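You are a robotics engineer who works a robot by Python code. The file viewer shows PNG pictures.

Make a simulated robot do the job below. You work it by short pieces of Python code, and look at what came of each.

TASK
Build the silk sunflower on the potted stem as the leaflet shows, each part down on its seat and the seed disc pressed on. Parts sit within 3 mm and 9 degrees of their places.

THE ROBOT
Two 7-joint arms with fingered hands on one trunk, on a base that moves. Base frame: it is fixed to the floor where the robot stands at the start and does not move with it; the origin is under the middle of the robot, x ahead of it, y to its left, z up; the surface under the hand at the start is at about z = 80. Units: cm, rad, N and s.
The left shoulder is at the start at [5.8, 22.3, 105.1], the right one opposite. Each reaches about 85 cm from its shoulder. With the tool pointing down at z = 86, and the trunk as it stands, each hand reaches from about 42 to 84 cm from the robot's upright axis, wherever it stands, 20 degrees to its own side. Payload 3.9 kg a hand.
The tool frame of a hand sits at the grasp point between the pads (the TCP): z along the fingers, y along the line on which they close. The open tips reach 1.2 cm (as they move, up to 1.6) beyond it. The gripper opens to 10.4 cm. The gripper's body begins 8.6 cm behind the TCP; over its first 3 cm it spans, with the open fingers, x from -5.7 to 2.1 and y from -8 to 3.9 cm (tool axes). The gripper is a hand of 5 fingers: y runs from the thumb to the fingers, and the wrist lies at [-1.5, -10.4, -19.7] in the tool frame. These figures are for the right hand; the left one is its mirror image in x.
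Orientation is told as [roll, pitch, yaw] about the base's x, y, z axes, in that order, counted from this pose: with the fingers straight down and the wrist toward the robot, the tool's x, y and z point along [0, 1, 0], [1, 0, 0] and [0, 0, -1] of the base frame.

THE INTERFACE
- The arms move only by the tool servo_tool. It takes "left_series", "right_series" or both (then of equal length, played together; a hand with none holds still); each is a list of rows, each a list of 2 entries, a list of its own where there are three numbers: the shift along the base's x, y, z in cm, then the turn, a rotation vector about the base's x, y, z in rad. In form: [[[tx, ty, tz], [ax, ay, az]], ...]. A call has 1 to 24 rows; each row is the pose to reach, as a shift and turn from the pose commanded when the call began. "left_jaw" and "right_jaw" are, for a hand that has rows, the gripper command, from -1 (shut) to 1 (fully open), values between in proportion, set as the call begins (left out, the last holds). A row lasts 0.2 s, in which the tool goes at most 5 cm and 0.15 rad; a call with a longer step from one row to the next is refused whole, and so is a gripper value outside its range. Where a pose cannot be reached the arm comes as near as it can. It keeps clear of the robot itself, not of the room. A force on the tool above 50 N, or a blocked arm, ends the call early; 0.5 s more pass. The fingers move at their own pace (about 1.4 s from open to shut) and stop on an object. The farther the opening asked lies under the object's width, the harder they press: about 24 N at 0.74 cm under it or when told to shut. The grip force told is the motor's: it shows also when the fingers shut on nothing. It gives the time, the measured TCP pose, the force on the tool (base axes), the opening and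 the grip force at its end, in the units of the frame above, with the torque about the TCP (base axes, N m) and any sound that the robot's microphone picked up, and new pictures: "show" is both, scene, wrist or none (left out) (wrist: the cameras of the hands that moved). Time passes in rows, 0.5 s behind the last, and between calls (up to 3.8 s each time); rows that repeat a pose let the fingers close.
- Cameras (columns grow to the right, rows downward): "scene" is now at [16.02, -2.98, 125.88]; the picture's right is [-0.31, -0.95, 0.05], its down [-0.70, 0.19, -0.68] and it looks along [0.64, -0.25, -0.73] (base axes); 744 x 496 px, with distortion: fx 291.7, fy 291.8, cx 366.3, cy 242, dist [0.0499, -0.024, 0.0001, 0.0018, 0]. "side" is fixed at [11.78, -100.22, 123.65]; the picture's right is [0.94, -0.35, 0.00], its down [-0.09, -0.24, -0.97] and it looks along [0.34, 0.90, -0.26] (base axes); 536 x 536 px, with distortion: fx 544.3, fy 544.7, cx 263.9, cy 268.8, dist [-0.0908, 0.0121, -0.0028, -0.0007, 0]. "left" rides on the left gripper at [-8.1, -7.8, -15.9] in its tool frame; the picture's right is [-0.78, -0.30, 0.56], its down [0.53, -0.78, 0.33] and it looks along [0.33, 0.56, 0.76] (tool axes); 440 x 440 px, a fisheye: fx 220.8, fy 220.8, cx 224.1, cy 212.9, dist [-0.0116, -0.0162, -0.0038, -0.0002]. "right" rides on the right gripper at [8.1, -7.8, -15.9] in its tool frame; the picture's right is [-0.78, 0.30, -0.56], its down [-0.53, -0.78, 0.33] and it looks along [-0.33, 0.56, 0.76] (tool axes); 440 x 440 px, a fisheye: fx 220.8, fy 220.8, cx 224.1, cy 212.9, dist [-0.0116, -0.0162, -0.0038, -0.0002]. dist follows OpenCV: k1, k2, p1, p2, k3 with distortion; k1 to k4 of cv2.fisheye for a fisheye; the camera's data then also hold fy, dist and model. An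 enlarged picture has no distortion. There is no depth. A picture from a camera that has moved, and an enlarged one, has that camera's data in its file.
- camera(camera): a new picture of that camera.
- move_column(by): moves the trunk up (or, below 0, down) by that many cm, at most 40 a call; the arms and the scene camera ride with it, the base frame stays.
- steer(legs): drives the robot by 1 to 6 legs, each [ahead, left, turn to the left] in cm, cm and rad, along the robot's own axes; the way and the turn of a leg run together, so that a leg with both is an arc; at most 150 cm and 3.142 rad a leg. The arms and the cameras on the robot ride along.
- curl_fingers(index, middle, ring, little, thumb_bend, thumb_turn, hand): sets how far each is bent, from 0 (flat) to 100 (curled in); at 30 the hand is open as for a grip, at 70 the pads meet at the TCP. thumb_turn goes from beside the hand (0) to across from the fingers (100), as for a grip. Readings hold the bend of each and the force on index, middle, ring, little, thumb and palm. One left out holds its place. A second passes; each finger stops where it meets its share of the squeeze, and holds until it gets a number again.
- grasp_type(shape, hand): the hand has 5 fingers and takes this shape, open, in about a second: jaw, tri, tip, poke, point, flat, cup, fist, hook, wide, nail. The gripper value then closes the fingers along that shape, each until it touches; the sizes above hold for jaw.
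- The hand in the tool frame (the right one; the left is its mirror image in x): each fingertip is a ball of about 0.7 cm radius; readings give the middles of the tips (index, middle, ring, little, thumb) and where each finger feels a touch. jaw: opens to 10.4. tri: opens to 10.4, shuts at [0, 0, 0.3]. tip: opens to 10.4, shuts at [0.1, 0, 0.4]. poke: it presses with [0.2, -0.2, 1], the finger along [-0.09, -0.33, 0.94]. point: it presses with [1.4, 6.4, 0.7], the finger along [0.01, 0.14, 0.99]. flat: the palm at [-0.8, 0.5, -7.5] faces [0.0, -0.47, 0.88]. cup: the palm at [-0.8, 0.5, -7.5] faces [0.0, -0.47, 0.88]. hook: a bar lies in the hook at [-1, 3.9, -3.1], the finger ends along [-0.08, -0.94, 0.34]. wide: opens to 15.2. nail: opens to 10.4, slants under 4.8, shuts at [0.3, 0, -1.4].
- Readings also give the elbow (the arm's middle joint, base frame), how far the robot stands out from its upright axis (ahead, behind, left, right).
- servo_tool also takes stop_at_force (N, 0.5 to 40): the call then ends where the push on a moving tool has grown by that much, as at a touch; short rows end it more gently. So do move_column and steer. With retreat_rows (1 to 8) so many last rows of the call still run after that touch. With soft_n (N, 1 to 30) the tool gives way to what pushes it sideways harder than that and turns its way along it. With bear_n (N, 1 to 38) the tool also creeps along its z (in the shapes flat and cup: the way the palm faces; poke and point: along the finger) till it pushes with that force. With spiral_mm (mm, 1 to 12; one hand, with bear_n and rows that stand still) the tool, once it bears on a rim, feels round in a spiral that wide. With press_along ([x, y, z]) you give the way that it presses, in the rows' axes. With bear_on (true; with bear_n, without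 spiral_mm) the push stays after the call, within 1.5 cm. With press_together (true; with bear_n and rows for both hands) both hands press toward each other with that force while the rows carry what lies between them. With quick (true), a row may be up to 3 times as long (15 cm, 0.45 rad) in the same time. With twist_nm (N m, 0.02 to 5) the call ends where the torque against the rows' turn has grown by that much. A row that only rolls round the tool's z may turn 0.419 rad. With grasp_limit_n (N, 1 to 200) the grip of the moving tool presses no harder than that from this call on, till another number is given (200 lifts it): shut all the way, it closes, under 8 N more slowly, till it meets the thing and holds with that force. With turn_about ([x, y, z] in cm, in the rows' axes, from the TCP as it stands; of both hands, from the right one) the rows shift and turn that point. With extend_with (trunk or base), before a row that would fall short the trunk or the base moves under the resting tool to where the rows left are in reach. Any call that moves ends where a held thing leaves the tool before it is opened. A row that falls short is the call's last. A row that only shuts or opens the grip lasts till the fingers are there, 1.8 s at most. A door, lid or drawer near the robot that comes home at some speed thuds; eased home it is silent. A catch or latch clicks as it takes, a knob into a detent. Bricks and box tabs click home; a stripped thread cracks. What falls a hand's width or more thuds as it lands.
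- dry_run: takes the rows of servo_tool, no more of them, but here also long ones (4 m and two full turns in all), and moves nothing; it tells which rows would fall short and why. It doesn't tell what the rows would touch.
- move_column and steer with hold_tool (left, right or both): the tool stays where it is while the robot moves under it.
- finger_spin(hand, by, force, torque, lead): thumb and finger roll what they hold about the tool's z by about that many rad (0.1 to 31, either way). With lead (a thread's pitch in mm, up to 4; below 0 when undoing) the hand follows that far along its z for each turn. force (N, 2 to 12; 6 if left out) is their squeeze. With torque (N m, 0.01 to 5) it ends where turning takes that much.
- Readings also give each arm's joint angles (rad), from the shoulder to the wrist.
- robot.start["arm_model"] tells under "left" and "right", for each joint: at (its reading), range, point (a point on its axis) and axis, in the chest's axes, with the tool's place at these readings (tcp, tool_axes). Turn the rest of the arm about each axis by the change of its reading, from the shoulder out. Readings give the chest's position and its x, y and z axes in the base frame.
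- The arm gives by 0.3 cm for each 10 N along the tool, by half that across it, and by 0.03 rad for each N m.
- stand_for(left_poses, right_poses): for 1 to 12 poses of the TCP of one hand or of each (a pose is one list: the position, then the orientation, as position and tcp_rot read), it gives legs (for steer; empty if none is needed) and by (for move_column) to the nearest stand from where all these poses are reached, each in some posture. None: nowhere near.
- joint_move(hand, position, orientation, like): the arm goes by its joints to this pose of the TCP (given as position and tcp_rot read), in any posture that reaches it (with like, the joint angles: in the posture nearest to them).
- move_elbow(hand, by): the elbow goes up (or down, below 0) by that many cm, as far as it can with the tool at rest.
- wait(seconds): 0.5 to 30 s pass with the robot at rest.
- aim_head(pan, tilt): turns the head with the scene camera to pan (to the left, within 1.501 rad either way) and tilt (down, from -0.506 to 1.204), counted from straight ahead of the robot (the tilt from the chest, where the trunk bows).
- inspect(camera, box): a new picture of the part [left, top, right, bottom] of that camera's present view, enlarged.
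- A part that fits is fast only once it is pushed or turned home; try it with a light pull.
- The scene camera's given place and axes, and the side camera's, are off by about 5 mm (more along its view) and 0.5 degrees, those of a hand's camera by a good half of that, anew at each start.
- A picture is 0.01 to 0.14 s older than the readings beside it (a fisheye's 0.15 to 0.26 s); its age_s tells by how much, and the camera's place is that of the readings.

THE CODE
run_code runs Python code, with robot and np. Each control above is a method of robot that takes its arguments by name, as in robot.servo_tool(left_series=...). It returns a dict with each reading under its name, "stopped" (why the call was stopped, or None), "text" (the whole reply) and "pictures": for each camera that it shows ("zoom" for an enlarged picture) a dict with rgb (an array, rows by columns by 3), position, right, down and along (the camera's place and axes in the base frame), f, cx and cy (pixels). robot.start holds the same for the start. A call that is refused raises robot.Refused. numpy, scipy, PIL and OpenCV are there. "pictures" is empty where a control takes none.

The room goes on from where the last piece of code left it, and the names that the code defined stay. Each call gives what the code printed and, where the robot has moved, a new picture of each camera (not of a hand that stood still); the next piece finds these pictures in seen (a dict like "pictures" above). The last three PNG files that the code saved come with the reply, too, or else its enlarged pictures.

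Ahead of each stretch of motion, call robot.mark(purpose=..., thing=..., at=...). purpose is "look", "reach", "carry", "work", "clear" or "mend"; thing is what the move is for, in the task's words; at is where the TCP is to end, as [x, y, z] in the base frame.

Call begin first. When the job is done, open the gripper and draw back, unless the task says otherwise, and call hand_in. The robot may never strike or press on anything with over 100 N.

Request:
begin()

```text
The code runs in /workdir/runs/start0.
time: 0.0
left_position: [53.47, 9.43, 112.13]
left_tcp_rot: [0.001, 0.002, 0.0]
left_wrist_force: [0.5, -0.6, -0.3]
left_ft_torque: [-0.01, 0.03, 0.02]
left_gripper_width: 10.38
left_finger_force: 0.0
left_shape: jaw
left_bend: [30.0, 30.0, 30.0, 30.0, 30.0, 97.0]
left_finger forces: [0.0, 0.0, 0.1, 0.1, 0.0, 0.0]
left_fingertips: [[-0.53, 5.82, 0.25], [1.08, 5.89, 0.44], [2.76, 6.1, 0.0], [4.31, 5.68, -1.87], [0.02, -5.88, 0.15]]
left_joint angles: [2.077, 0.459, -1.154, 1.583, -1.852, 1.841, -2.114]
left_elbow: [33.86, 35.38, 115.86]
right_position: [37.75, -33.47, 107.86]
right_tcp_rot: [0.002, 0.002, -0.001]
right_wrist_force: [-0.2, 0.3, -0.2]
right_ft_torque: [0.02, -0.01, -0.02]
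right_gripper_width: 10.37
right_finger_force: 0.1
right_shape: jaw
right_bend: [30.0, 30.0, 30.0, 30.0, 30.0, 97.0]
right_finger forces: [0.0, 0.1, 0.0, 0.0, 0.0, 0.1]
right_fingertips: [[0.69, 5.79, 0.23], [-1.07, 5.89, 0.43], [-2.81, 5.84, -0.07], [-4.26, 5.67, -1.98], [-0.06, -5.81, 0.22]]
right_joint angles: [0.431, 1.967, 0.363, 2.15, 1.859, -1.335, 0.691]
right_elbow: [4.24, -52.38, 118.59]
trunk travel left (down, up): [-17.5, 21.6]
robot x, y, heading: [0.11, 0.06, -0.006]
stands out: [61.0, 42.4, 42.7, 60.3]
chest position: [1.95, -0.12, 105.73]
chest axes: [[0.9858, 0.0002, -0.1677], [0.0, 1.0, 0.0012], [0.1677, -0.0012, 0.9858]]
head pan, tilt: [-0.321, 0.654]
at 0 s; pictures: scene, right, left, side
```

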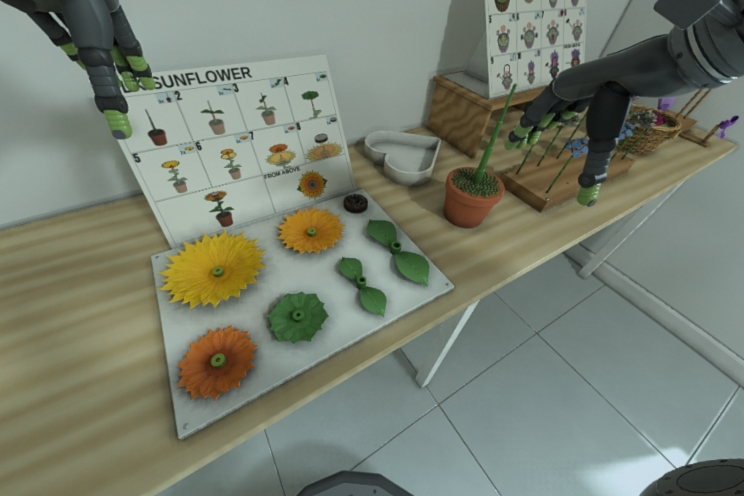

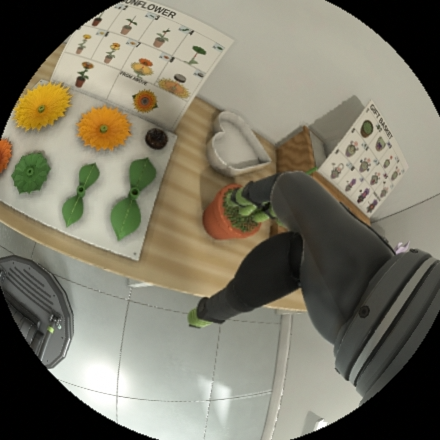

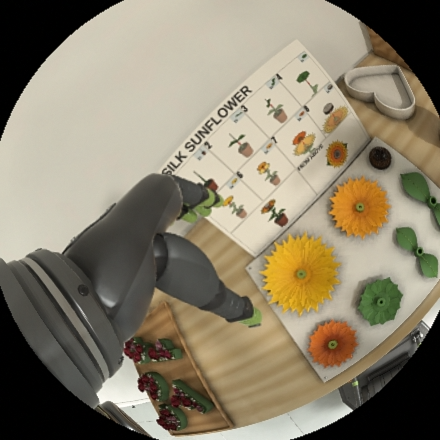

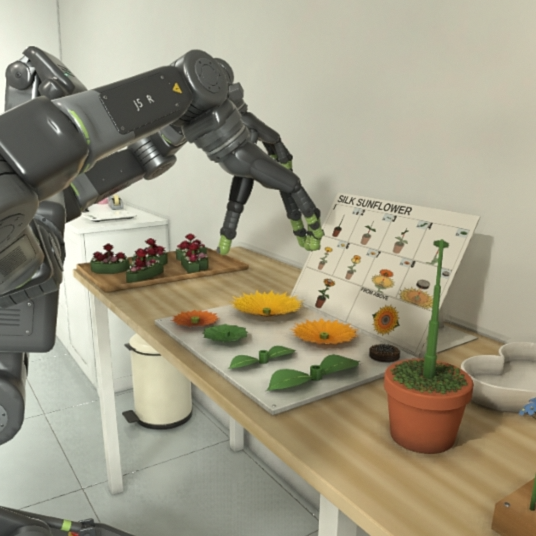

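```python
from PIL import Image
import cv2
def save(p,name):
    Image.fromarray(np.asarray(p['rgb']).astype(np.uint8)).save(name)
r=robot.inspect(camera='scene',box=[110,50,360,250]); save(r['pictures']['zoom'],'a.png')
print(r['text'])
print({k:(v if k!='rgb' else v.shape) for k,v in r['pictures']['zoom'].items()})
r=robot.inspect(camera='side',box=[290,185,490,365]); save(r['pictures']['zoom'],'b.png')
r=robot.inspect(camera='left',box=[160,30,380,260]); save(r['pictures']['zoom'],'c.png')
print(robot.start.keys())
```

```text
2.54 times; it has an f, cx and cy of its own
{'position': array([ 16.02,  -2.98, 125.88]), 'right': array([-0.3116, -0.9488,  0.0519]), 'down': array([-0.7026,  0.1933, -0.6848]), 'along': array([ 0.6397, -0.2498, -0.7269]), 'f': 741.4, 'cx': 699.5, 'cy': 479.8, 'age_s': 0.025, 'rgb': (500, 744, 3)}
dict_keys(['stopped', 'text', 'time', 'left_position', 'left_tcp_rot', 'left_wrist_force', 'left_ft_torque', 'left_gripper_width', 'left_finger_force', 'left_shape', 'left_bend', 'left_finger forces', 'left_fingertips', 'left_joint angles', 'left_elbow', 'right_position', 'right_tcp_rot', 'right_wrist_force', 'right_ft_torque', 'right_gripper_width', 'right_finger_force', 'right_shape', 'right_bend', 'right_finger forces', 'right_fingertips', 'right_joint angles', 'right_elbow', 'trunk travel left (down, up)', 'robot x, y, heading', 'stands out', 'chest position', 'chest axes', 'head pan, tilt', 'pictures', 'arm_model'])
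at 0 s; pictures: a.png, b.png, c.png
```

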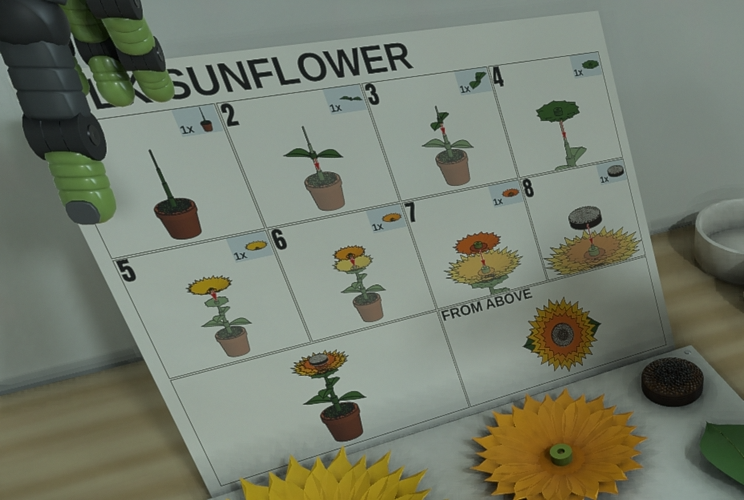

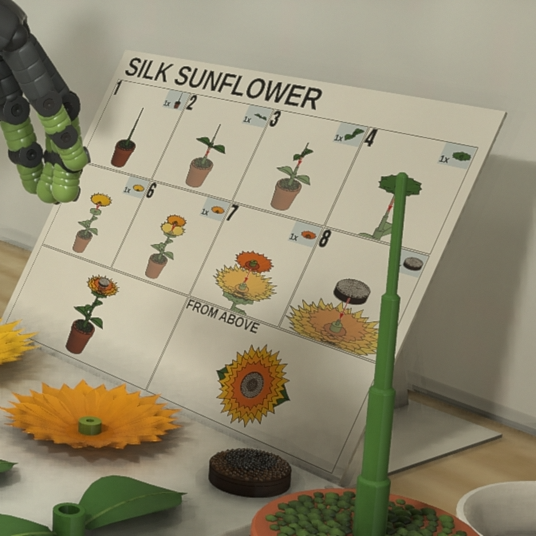

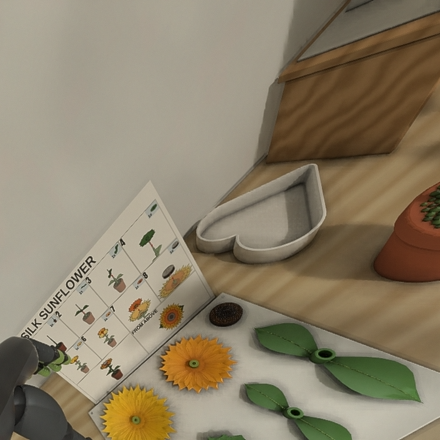

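```python
def zoom(cam,box,name=None,scale=1):
    r=robot.inspect(camera=cam,box=box); p=r['pictures']['zoom']
    if name:
        im=Image.fromarray(np.asarray(p['rgb']).astype(np.uint8))
        if scale!=1: im=im.resize((int(im.width*scale),int(im.height*scale)),Image.LANCZOS)
        im.save(name)
    return p
p=zoom('scene',[180,75,290,148],'a.png',1.6)
p=zoom('scene',[250,130,360,203],'b.png',1.6)
p=zoom('scene',[150,145,280,232],'c.png',1.6)
```

```text
at 0 s; pictures: a.png, b.png, c.png
```

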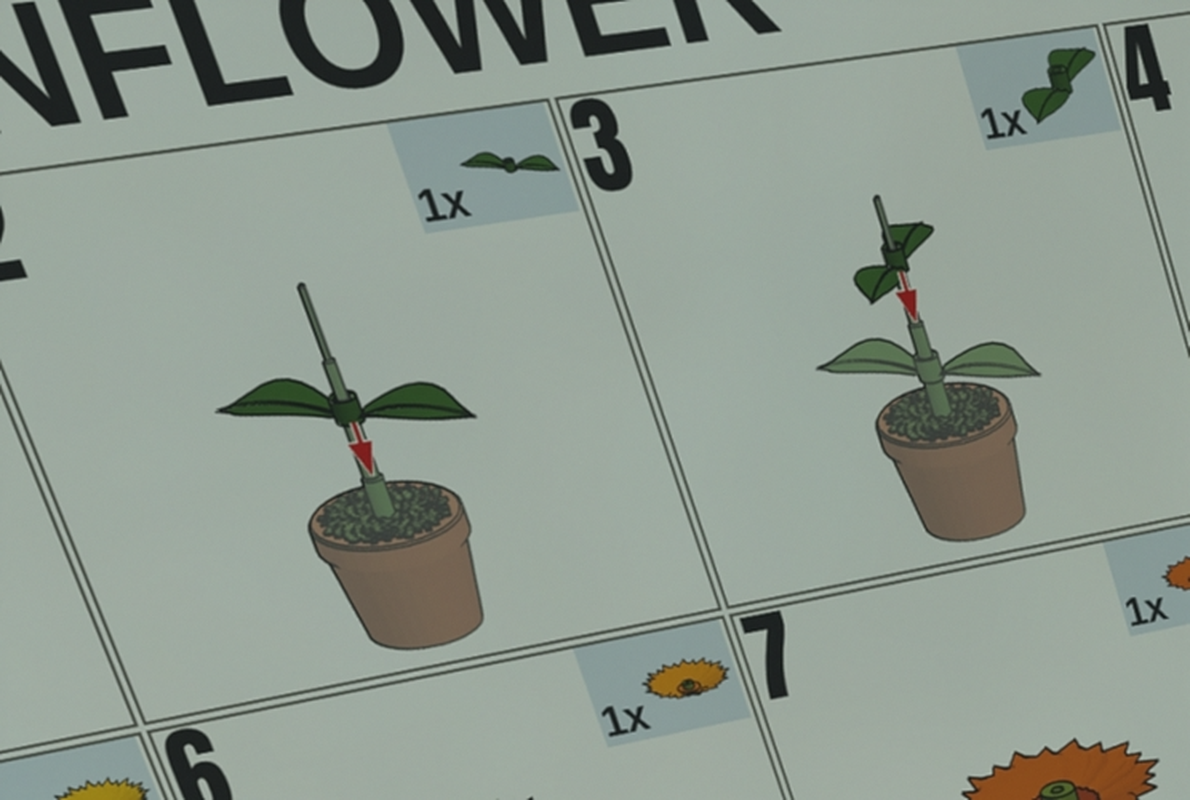

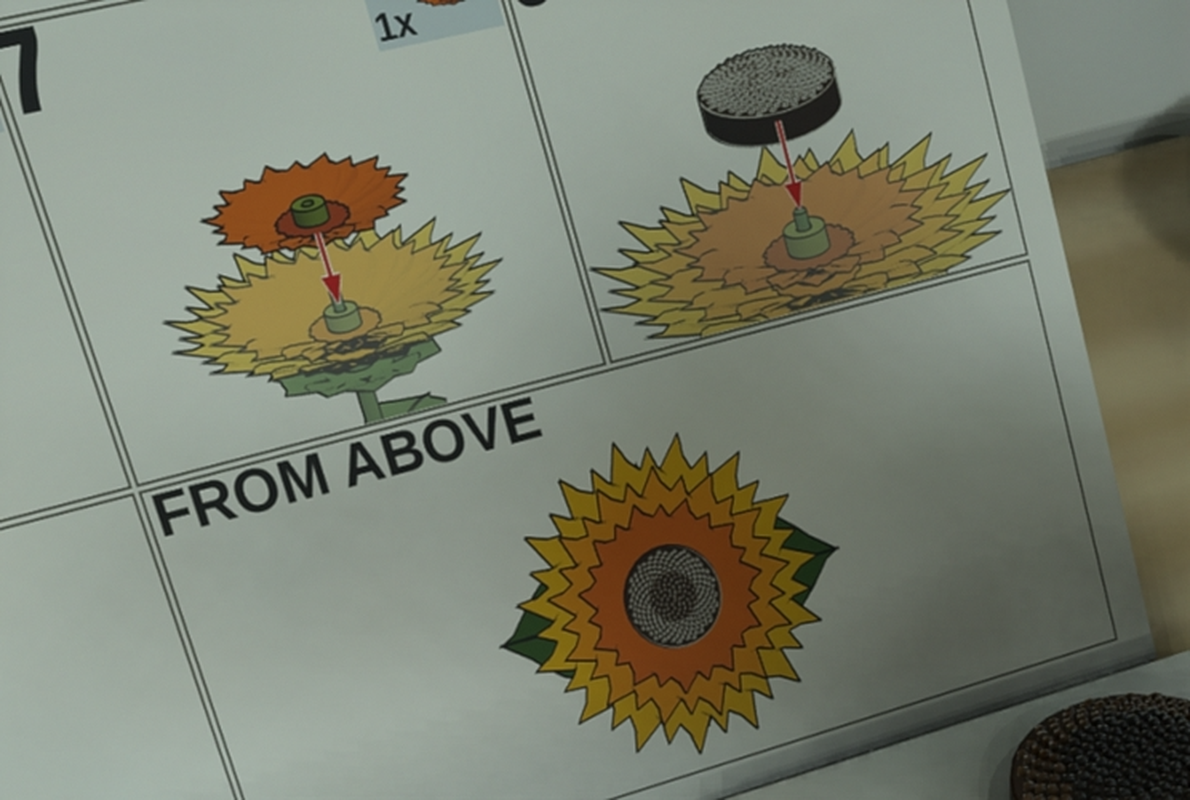

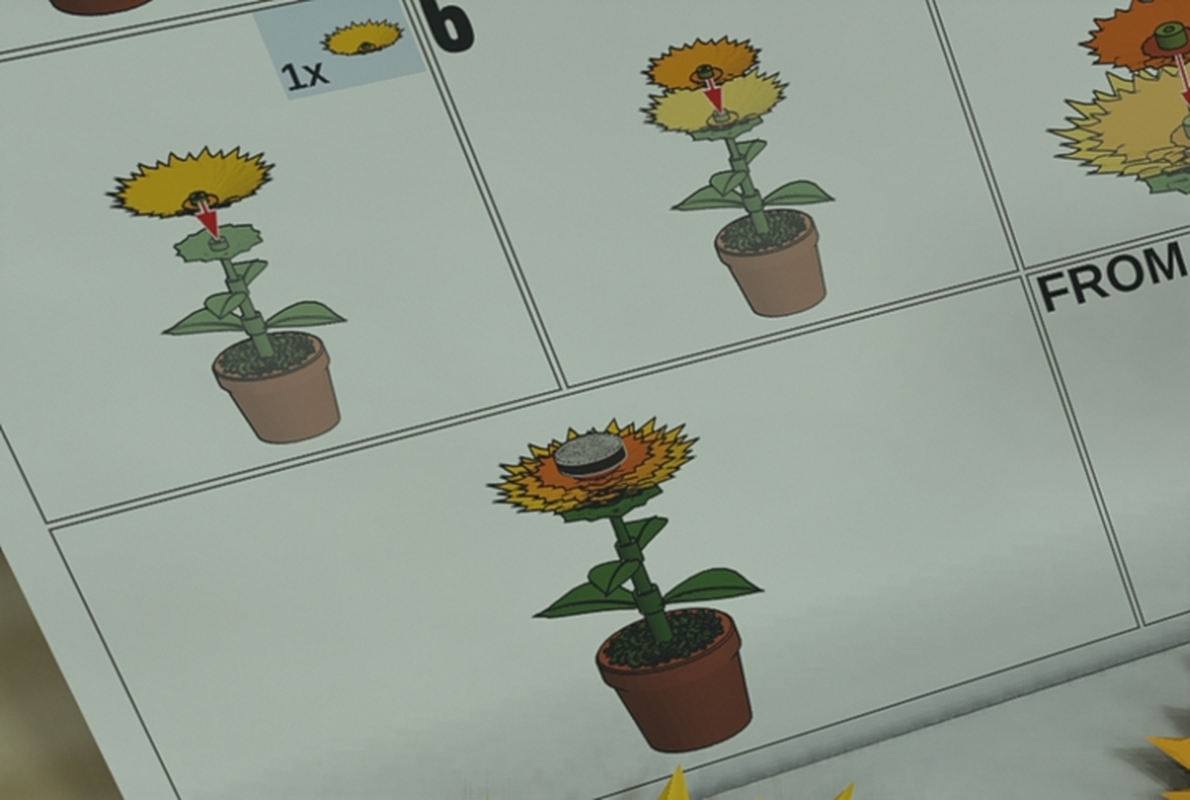

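```python
p=zoom('scene',[320,200,450,325],'a.png',1.5)
p=zoom('scene',[430,75,550,235],'b.png',1.5)
p=zoom('side',[380,230,490,410],'c.png',1.8)
```

```text
at 0 s; pictures: a.png, b.png, c.png
```

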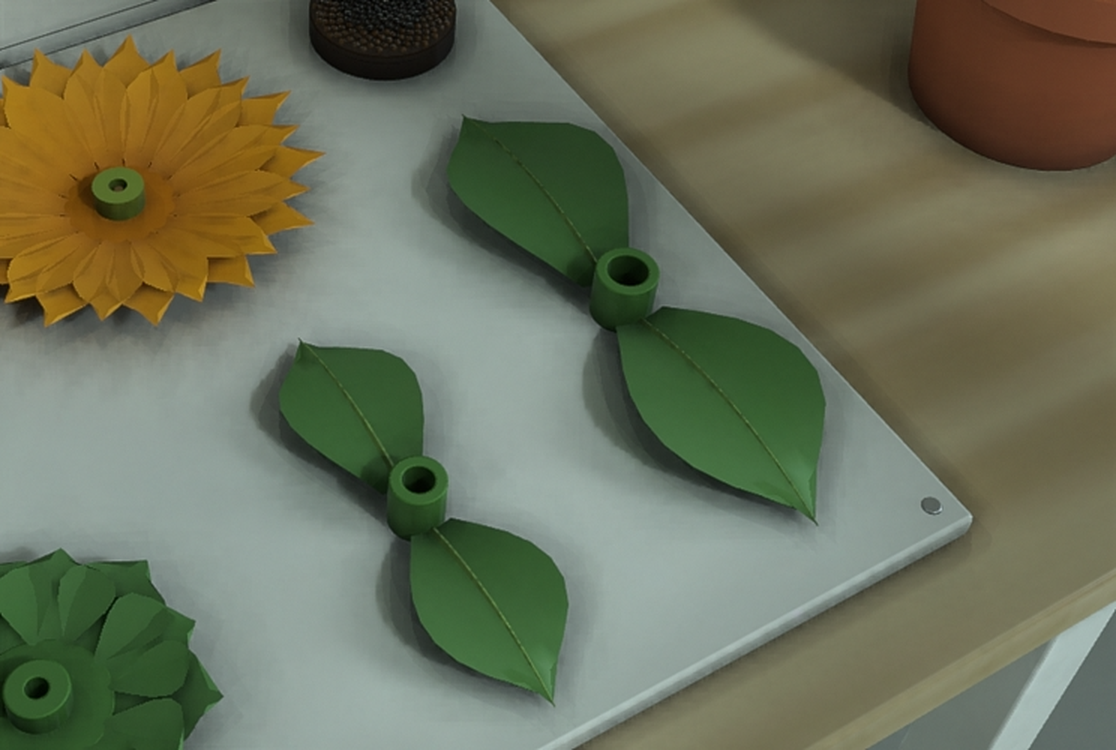

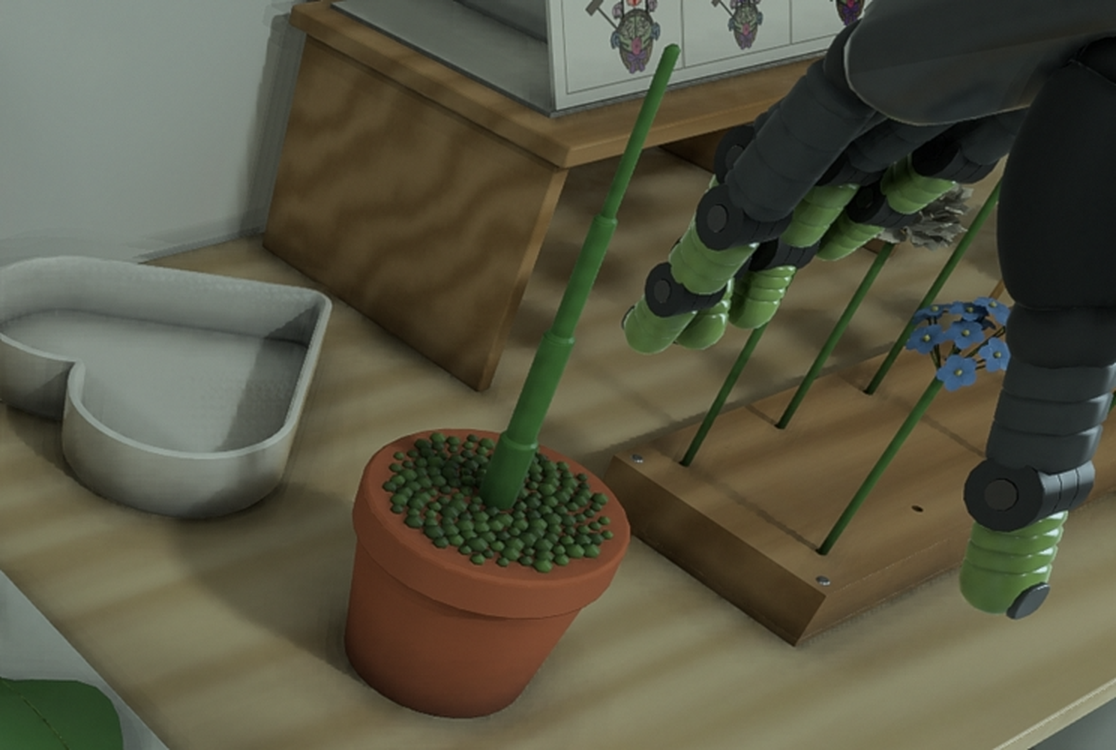

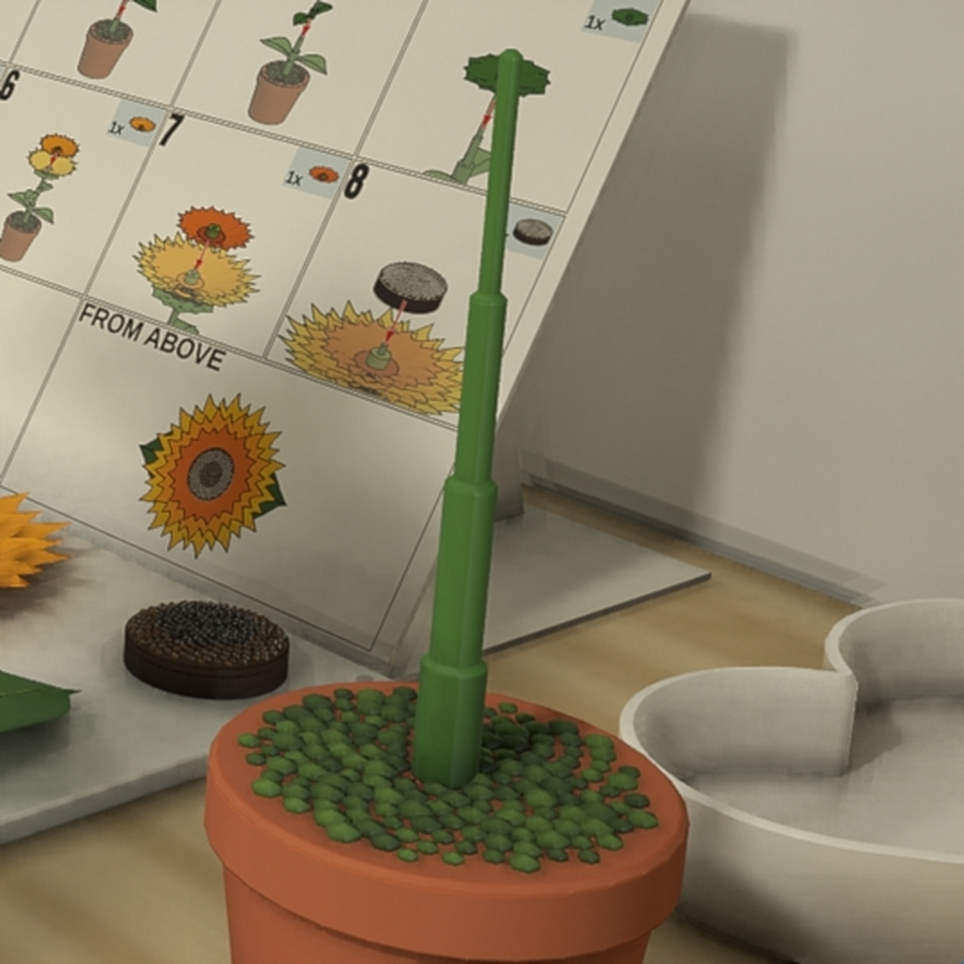

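```python
p=zoom('side',[260,310,410,400],'a.png',2)
p=zoom('side',[165,275,315,375],'b.png',2)
p=zoom('scene',[150,215,340,410],'c.png',1.6)
```

```text
at 0 s; pictures: a.png, b.png, c.png
```

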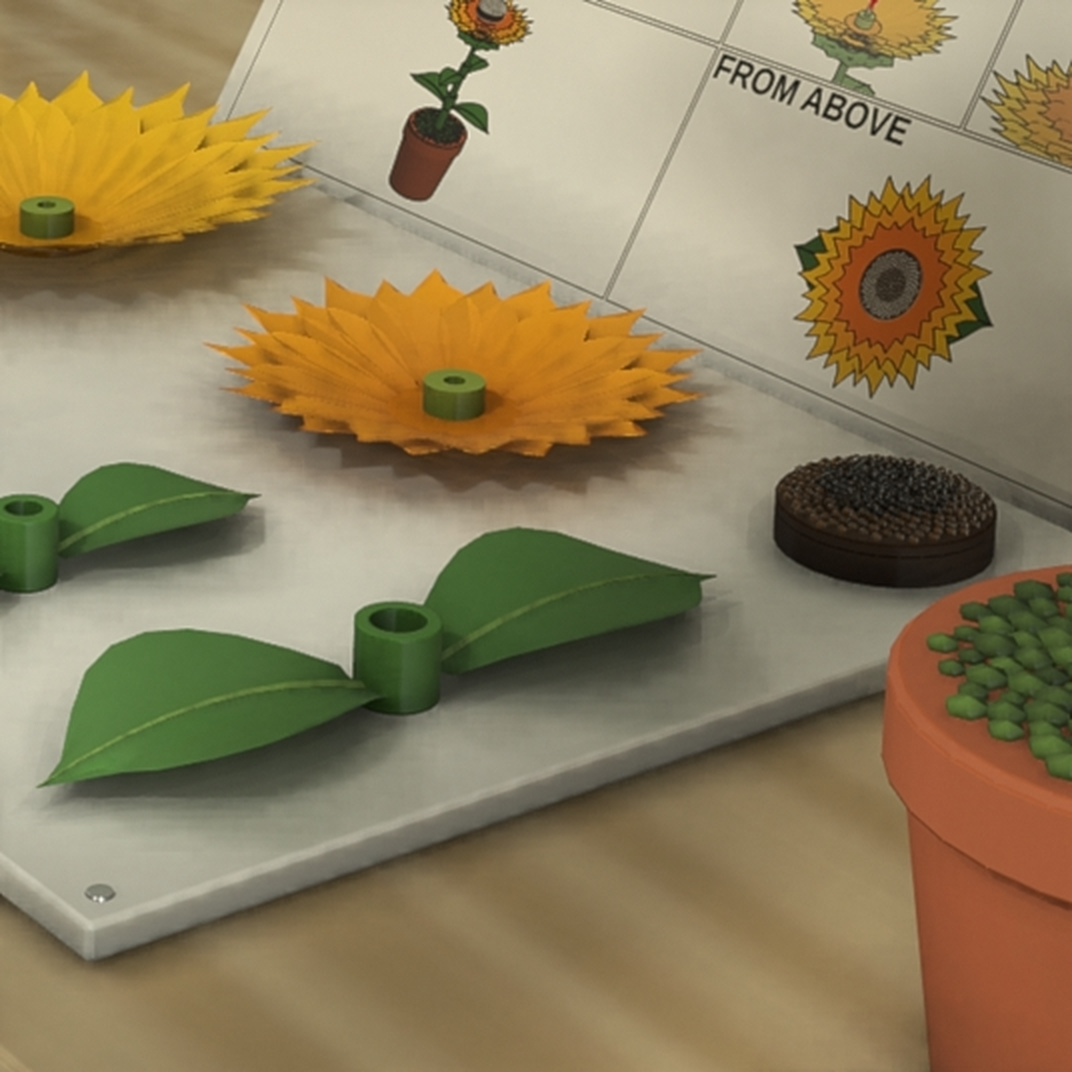

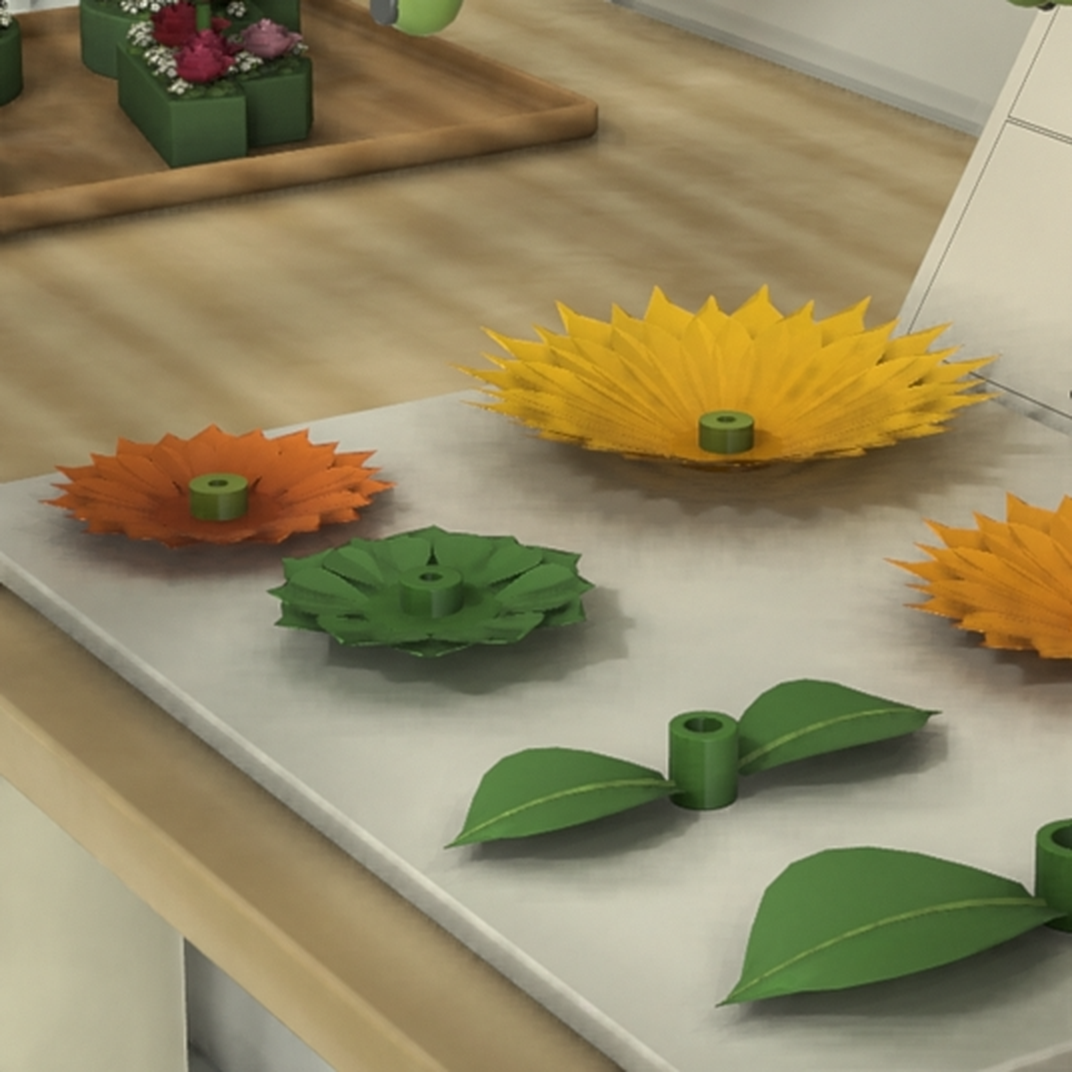

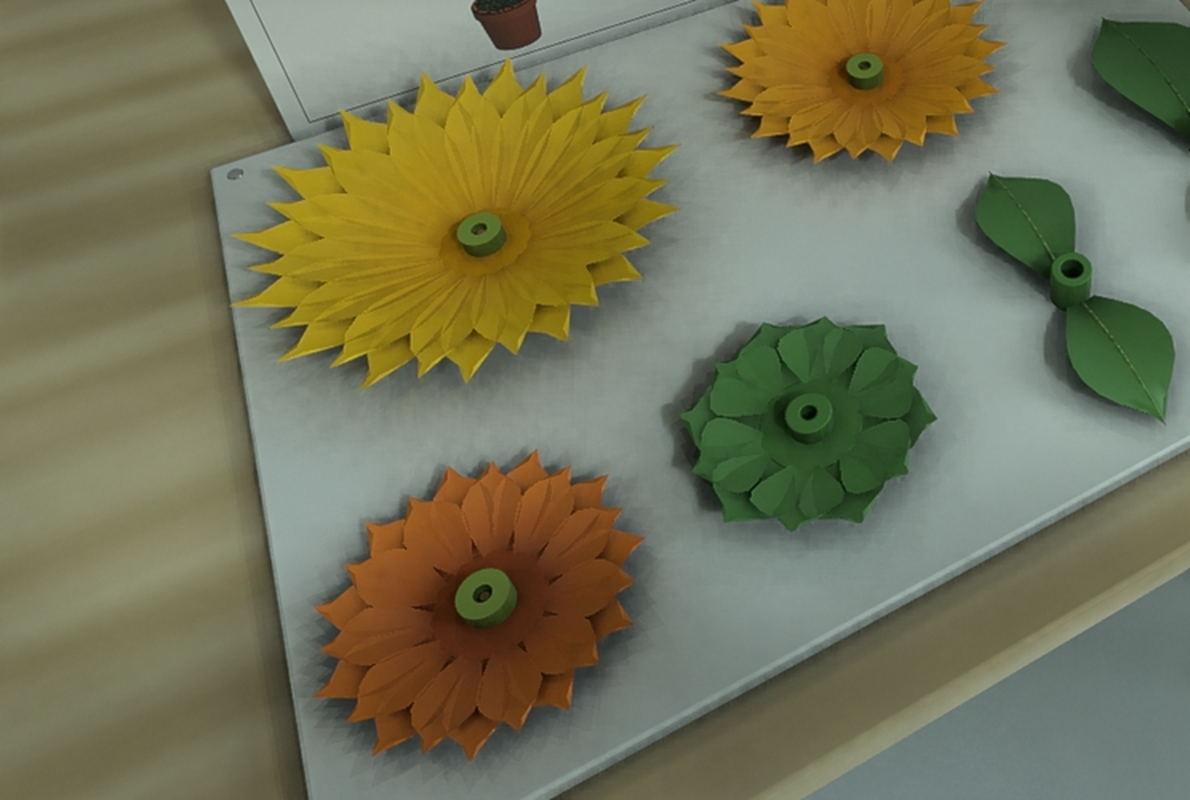

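```python
for k,p in robot.start['pictures'].items():
    print(k,{a:(b if a!='rgb' else b.shape) for a,b in p.items()})
print(robot.start['arm_model'])
```

```text
scene {'position': array([ 16.02,  -2.98, 125.88]), 'right': array([-0.3116, -0.9488,  0.0519]), 'down': array([-0.7026,  0.1933, -0.6848]), 'along': array([ 0.6397, -0.2498, -0.7269]), 'f': 291.7, 'cx': 366.3, 'cy': 242.0, 'fy': 291.8, 'dist': array([ 0.0499, -0.024 ,  0.0001,  0.0018,  0.    ]), 'model': 'radial', 'age_s': 0.025, 'rgb': (496, 744, 3)}
right {'position': array([ 29.86, -25.7 , 123.77]), 'right': array([ 0.2971, -0.7761,  0.5562]), 'down': array([-0.7771, -0.5351, -0.3315]), 'along': array([ 0.5548, -0.3337, -0.7622]), 'f': 220.8, 'cx': 224.1, 'cy': 212.9, 'fy': 220.8, 'dist': array([-0.0116, -0.0162, -0.0038, -0.0002]), 'model': 'fisheye', 'age_s': 0.207, 'rgb': (440, 440, 3)}
left {'position': array([ 45.59,   1.43, 127.93]), 'right': array([-0.2975, -0.7745, -0.5583]), 'down': array([-0.7771,  0.5362, -0.3295]), 'along': array([ 0.5545,  0.3359, -0.7614]), 'f': 220.8, 'cx': 224.1, 'cy': 212.9, 'fy': 220.8, 'dist': array([-0.0116, -0.0162, -0.0038, -0.0002]), 'model': 'fisheye', 'age_s': 0.233, 'rgb': (440, 440, 3)}
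side {'position': array([  11.78, -100.22,  123.65]), 'right': array([ 0.9351, -0.3545,  0.    ]), 'down': array([-0.0928, -0.2449, -0.9651]), 'along': array([ 0.3421,  0.9024, -0.2619]), 'f': 544.3, 'cx': 263.9, 'cy': 268.8, 'fy': 544.7, 'dist': array([-0.0908,  0.0121, -0.0028, -0.0007,  0.    ]), 'model': 'radial', 'age_s': 0.02, 'rgb': (536, 536, 3)}
{'left': {'at': [2.07764, 0.45885, -1.15419, 1.58249, -1.85179, 1.84097, -2.11394], 'range': [[-1.15192, 2.96706], [-0.40143, 2.56563], [-2.56563, 2.56563], [0.03491, 2.51327], [-2.86234, 2.86234], [-2.00713, 2.00713], [-3.00197, 3.00197]], 'point': [[3.87, 15.48, 0.03], [3.88, 22.43, 0.02], [11.58, 26.78, 4.3], [29.86, 35.31, 15.4], [32.86, 28.2, 21.57], [35.89, 11.25, 32.8], [39.89, 11.24, 29.03]], 'axis': [[-0.0002, -1.0, 0.0012], [-0.4864, 0.0011, 0.8737], [-0.7834, -0.4432, -0.4356], [0.6013, -0.3637, -0.7114], [-0.1477, 0.8244, -0.5464], [0.5877, 0.5175, 0.622], [-0.7272, 0.0009, 0.6864]], 'slides': [False, False, False, False, False, False, False], 'tcp': [49.5, 9.72, 15.11], 'tool_axes': [[0.0001, 1.0, -0.0011], [0.9858, 0.0001, 0.1677], [0.1677, -0.0011, -0.9858]]}, 'right': {'at': [0.43162, 1.96786, 0.36338, 2.15042, 1.85878, -1.33553, 0.69185], 'range': [[-1.15192, 2.96706], [-0.40143, 2.56563], [-2.56563, 2.56563], [0.03491, 2.51327], [-2.86234, 2.86234], [-2.00713, 2.00713], [-3.00197, 3.00197]], 'point': [[3.87, -15.23, 0.06], [3.87, -22.18, 0.07], [2.27, -31.24, 3.53], [-0.03, -52.1, 12.99], [7.1, -47.49, 18.05], [21.16, -34.74, 25.94], [25.16, -34.74, 22.17]], 'axis': [[-0.0002, -1.0, 0.0012], [-0.9078, -0.0003, -0.4194], [-0.1623, -0.9218, 0.3521], [-0.6841, 0.3623, 0.6331], [0.6839, 0.6203, 0.384], [0.4374, -0.7699, 0.4647], [0.7272, -0.0011, -0.6864]], 'slides': [False, False, False, False, False, False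, False], 'tcp': [34.77, -33.26, 8.25], 'tool_axes': [[0.0006, 1.0, -0.001], [0.9858, -0.0004, 0.1677], [0.1677, -0.0011, -0.9858]]}}
at 0 s; pictures: none, as the robot has not moved
```

```python
from scipy.spatial.transform import Rotation as Rot
from scipy.optimize import least_squares
from PIL import ImageDraw
np.set_printoptions(precision=3,suppress=True,linewidth=150)
def axes(p): return np.array([p['right'],p['down'],p['along']],float)
def Kof(p): return np.array([[p['f'],0,p['cx']],[0,p.get('fy',p['f']),p['cy']],[0,0,1.]])
def proj(p,P):
    P=np.atleast_2d(np.array(P,float)); c=(P-p['position'])@axes(p).T
    m=p.get('model')
    if m=='fisheye':
        r=np.hypot(c[:,0],c[:,1]); th=np.arctan2(r,c[:,2]); k=p['dist']
        td=th*(1+k[0]*th**2+k[1]*th**4+k[2]*th**6+k[3]*th**8)
        uv=np.stack([p['f']*td*c[:,0]/r+p['cx'],p['fy']*td*c[:,1]/r+p['cy']],1)
    elif m=='radial':
        uv=cv2.projectPoints(c,np.zeros(3),np.zeros(3),Kof(p),np.array(p['dist'],float))[0][:,0]
    else:
        uv=np.stack([p['f']*c[:,0]/c[:,2]+p['cx'],p['f']*c[:,1]/c[:,2]+p['cy']],1)
    return uv if len(uv)>1 else uv[0]
def ray(p,u,v):
    m=p.get('model')
    if m=='fisheye':
        x=(u-p['cx'])/p['f'];y=(v-p['cy'])/p['fy'];td=np.hypot(x,y);th=td;k=p['dist']
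        for i in range(30): th=td/(1+k[0]*th**2+k[1]*th**4+k[2]*th**6+k[3]*th**8)
        d=np.array([np.sin(th)*x/td,np.sin(th)*y/td,np.cos(th)])
    elif m=='radial':
        xy=cv2.undistortPoints(np.array([[[u,v]]],float),Kof(p),np.array(p['dist'],float))[0,0]; d=np.array([*xy,1])
    else: d=np.array([(u-p['cx'])/p['f'],(v-p['cy'])/p['f'],1])
    d=axes(p).T@d; return np.array(p['position'],float),d/np.linalg.norm(d)
def tri(rays):
    A=np.zeros((3,3));b=np.zeros(3)
    for o,d in rays:
        M=np.eye(3)-np.outer(d,d);A+=M;b+=M@o
    X=np.linalg.solve(A,b)
    return X,[round(float(np.linalg.norm(np.cross(X-o,d))),3) for o,d in rays]
def onz(r,z):
    o,d=r; return o+d*(z-o[2])/d[2]
S=robot.start['pictures']
rough={'L1':((396,245),(316,367)),'L2':((361,280),(263,352)),'cal':((298,313),(226,331)),'yel':((217,270),(267,310)),'amb':((311,231),(324,335)),'org':((217,359),(196,318)),'disc':((356,200),(384,349)),'tip':((514,85),(442,241))}
P0={}
for k,(a,b) in rough.items():
    P0[k],e=tri([ray(S['scene'],*a),ray(S['side'],*b)]); print(k,P0[k],e, proj(S['right'],P0[k]),proj(S['left'],P0[k]))
def zat(cam,P,half,full=None):
    full=full or robot.camera(camera=cam)['pictures'][cam]
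    u,v=proj(full,P); H,W=full['rgb'].shape[:2]
    hx=half; hy=half*H/W
    u=np.clip(u,hx,W-hx); v=np.clip(v,hy,H-hy)
    return robot.inspect(camera=cam,box=[int(round(u-hx)),int(round(v-hy)),int(round(u+hx)),int(round(v+hy))])['pictures']['zoom']
def crop(p,P,h=40,s=5,marks=(),uv=None):
    u,v=proj(p,P) if uv is None else uv; u0=int(round(u))-h; v0=int(round(v))-h
    im=Image.fromarray(np.asarray(p['rgb']).astype(np.uint8)).crop((u0,v0,u0+2*h,v0+2*h)).resize((2*h*s,2*h*s),Image.BICUBIC)
    d=ImageDraw.Draw(im)
    for m,col in marks:
        m=np.atleast_2d(m)
        for q in m:
            x=(q[0]-u0+.5)*s-.5;y=(q[1]-v0+.5)*s-.5; d.ellipse([x-1,y-1,x+1,y+1],fill=col)
    d.text((2,2),f'{u0},{v0} x{s}',fill=(255,0,255))
    return im
def sheet(ims,n,name):
    w=max(i.width for i in ims);h=max(i.height for i in ims)
    o=Image.new('RGB',(w*n,h*((len(ims)+n-1)//n)))
    for i,im in enumerate(ims): o.paste(im,(w*(i%n),h*(i//n)))
    o.save(name)
Z={}
for cam,half in (('scene',62),('side',44),('right',36),('left',36)):
    for k in P0:
        u,v=proj(S[cam],P0[k])
        if 5<u<S[cam]['rgb'].shape[1]-5 and 5<v<S[cam]['rgb'].shape[0]-5:
            Z[cam,k]=zat(cam,P0[k],half,S[cam])
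sheet([crop(Z['scene',k],P0[k],70,2) for k in P0]+[crop(Z['side',k],P0[k],70,2) for k in P0],4,'a.png')
sheet([crop(Z[c,k],P0[k],70,2) for c in('right','left') for k in P0 if (c,k) in Z],4,'b.png')
print([(k,round(z['f'])) for k,z in Z.items()])
```

```text
L1 [ 50.919 -23.122  82.992] [0.358, 0.358] [133.138 192.035] [432.614 200.646]
L2 [ 44.68  -13.811  82.94 ] [0.378, 0.378] [ 79.817 190.141] [419.398 251.544]
cal [41.16  -2.102 83.197] [0.375, 0.375] [ 30.474 171.834] [381.283 301.097]
yel [54.785 10.392 81.889] [0.4, 0.4] [ 41.025 109.484] [300.406 273.981]
amb [60.323 -7.722 81.818] [0.449, 0.449] [102.515 129.422] [359.099 207.382]
org [37.907 10.074 82.099] [0.296, 0.296] [ -4.545 158.356] [332.338 344.281]
disc [ 67.006 -19.616  82.511] [0.477, 0.477] [156.176 137.583] [379.999 155.633]
tip [ 58.36  -43.68  108.799] [0.222, 0.222] [311.14  166.194] [454.223  59.877]
[(('scene', 'L1'), 1758), (('scene', 'L2'), 1754), (('scene', 'cal'), 1764), (('scene', 'yel'), 1768), (('scene', 'amb'), 1759), (('scene', 'org'), 1779), (('scene', 'disc'), 1754), (('scene', 'tip'), 1784), (('side', 'L1'), 3260), (('side', 'L2'), 3282), (('side', 'cal'), 3291), (('side', 'yel'), 3304), (('side', 'amb'), 3282), (('side', 'org'), 3285), (('side', 'disc'), 3232), (('side', 'tip'), 3205), (('right', 'L1'), 1053), (('right', 'L2'), 729), (('right', 'cal'), 208), (('right', 'yel'), 250), (('right', 'amb'), 707), (('right', 'disc'), 1024), (('right', 'tip'), 1019), (('left', 'L1'), 495), (('left', 'L2'), 441), (('left', 'cal'), 456), (('left', 'yel'), 1039), (('left', 'amb'), 819), (('left', 'org'), 551), (('left', 'disc'), 562)]
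at 0 s; pictures: a.png, b.png
```

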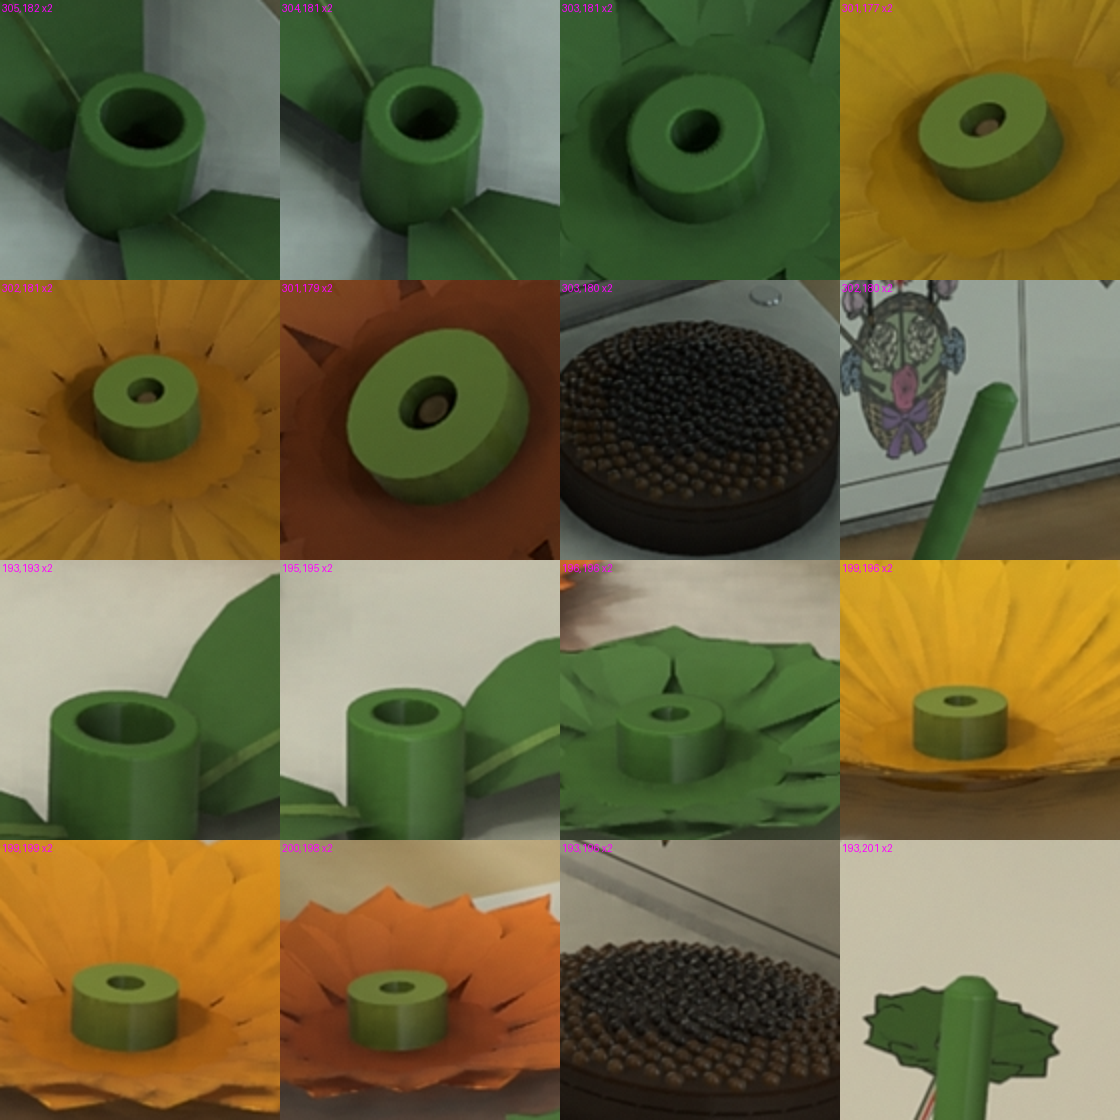

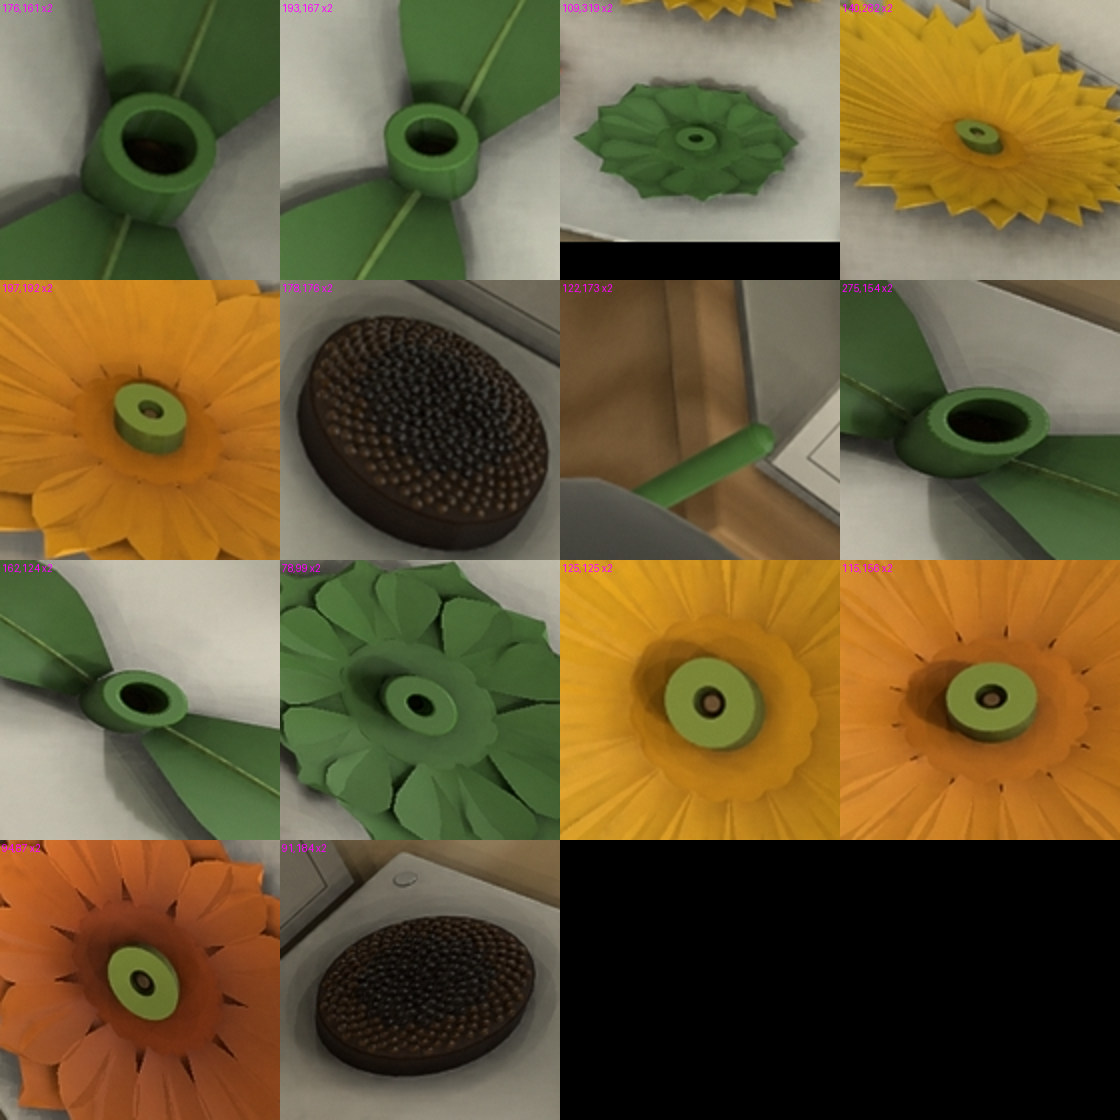

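```python
def tilepx(p,P,h,s,x,y):
    u,v=proj(p,P); u0=int(round(u))-h; v0=int(round(v))-h; T=2*h*s
    return u0+((x%T)+.5)/s-.5, v0+((y%T)+.5)/s-.5
rd={('scene','L1'):(142,117),('scene','L2'):(423,111),('scene','cal'):(696,131),('scene','yel'):(983,120),('scene','amb'):(146,390),('scene','org'):(428,402),('scene','tip'):(1001,389),
('side','L1'):(124.5,722),('side','L2'):(406,711),('side','cal'):(670,713),('side','yel'):(960.5,701),('side','amb'):(125,983),('side','org'):(397,987),('side','tip'):(970,979),
('right','L1'):(158,141),('right','L2'):(431,135),('right','cal'):(696,138),('right','yel'):(977,131.5),('right','amb'):(151,409),('right','tip'):(765,436),
('left','L1'):(988,416),('left','L2'):(145,698),('left','cal'):(420,705),('left','yel'):(710,702),('left','amb'):(991,698),('left','org'):(143,982)}
OBS=[]  # cam, name, pic, (u,v)
for (c,k),(x,y) in rd.items(): OBS.append((c,k,Z[c,k],tilepx(Z[c,k],P0[k],70,2,x,y)))
for k in ['L1','L2','cal','yel','amb','org','tip']:
    print(k,*tri([ray(p,*uv) for c,n,p,uv in OBS if n==k]))
rough2={'s1':((185,427),None),'s2':((446,285),(274,407)),'s3':((367,193),None),'s4':((156,258),None)}
for k,(a,b) in rough2.items(): P0[k]=onz(ray(S['scene'],*a),80.8)
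P0['L1a']=onz(ray(S['scene'],370,220),82);P0['L1b']=onz(ray(S['scene'],427,286),82)
P0['L2a']=onz(ray(S['scene'],343,257),82);P0['L2b']=onz(ray(S['scene'],384,317),82)
ims=[];order=[]
for cam,half in (('scene',62),('side',44),('right',36),('left',36)):
    for k in ['s1','s2','s3','s4','L1a','L1b','L2a','L2b']:
        u,v=proj(S[cam],P0[k])
        if 5<u<S[cam]['rgb'].shape[1]-5 and 5<v<S[cam]['rgb'].shape[0]-5:
            Z[cam,k]=zat(cam,P0[k],half,S[cam]); im=crop(Z[cam,k],P0[k],70,2); ImageDraw.Draw(im).text((2,14),cam+' '+k,fill=(255,0,255)); ims.append(im)
sheet(ims[:16],4,'a.png');sheet(ims[16:],4,'b.png')
```

```text
L1 [ 50.965 -23.292  83.014] [0.325, 0.439, 0.17, 0.021]
L2 [ 44.743 -13.906  83.051] [0.313, 0.402, 0.134, 0.047]
cal [41.019 -1.963 83.197] [0.267, 0.399, 0.167, 0.032]
yel [54.62  10.258 82.29 ] [0.172, 0.439, 0.339, 0.093]
amb [60.261 -7.875 82.182] [0.275, 0.443, 0.303, 0.145]
org [37.788 10.006 82.149] [0.27, 0.349, 0.094]
tip [ 58.131 -44.061 109.191] [0.333, 0.342, 0.428]
at 0 s; pictures: a.png, b.png
```

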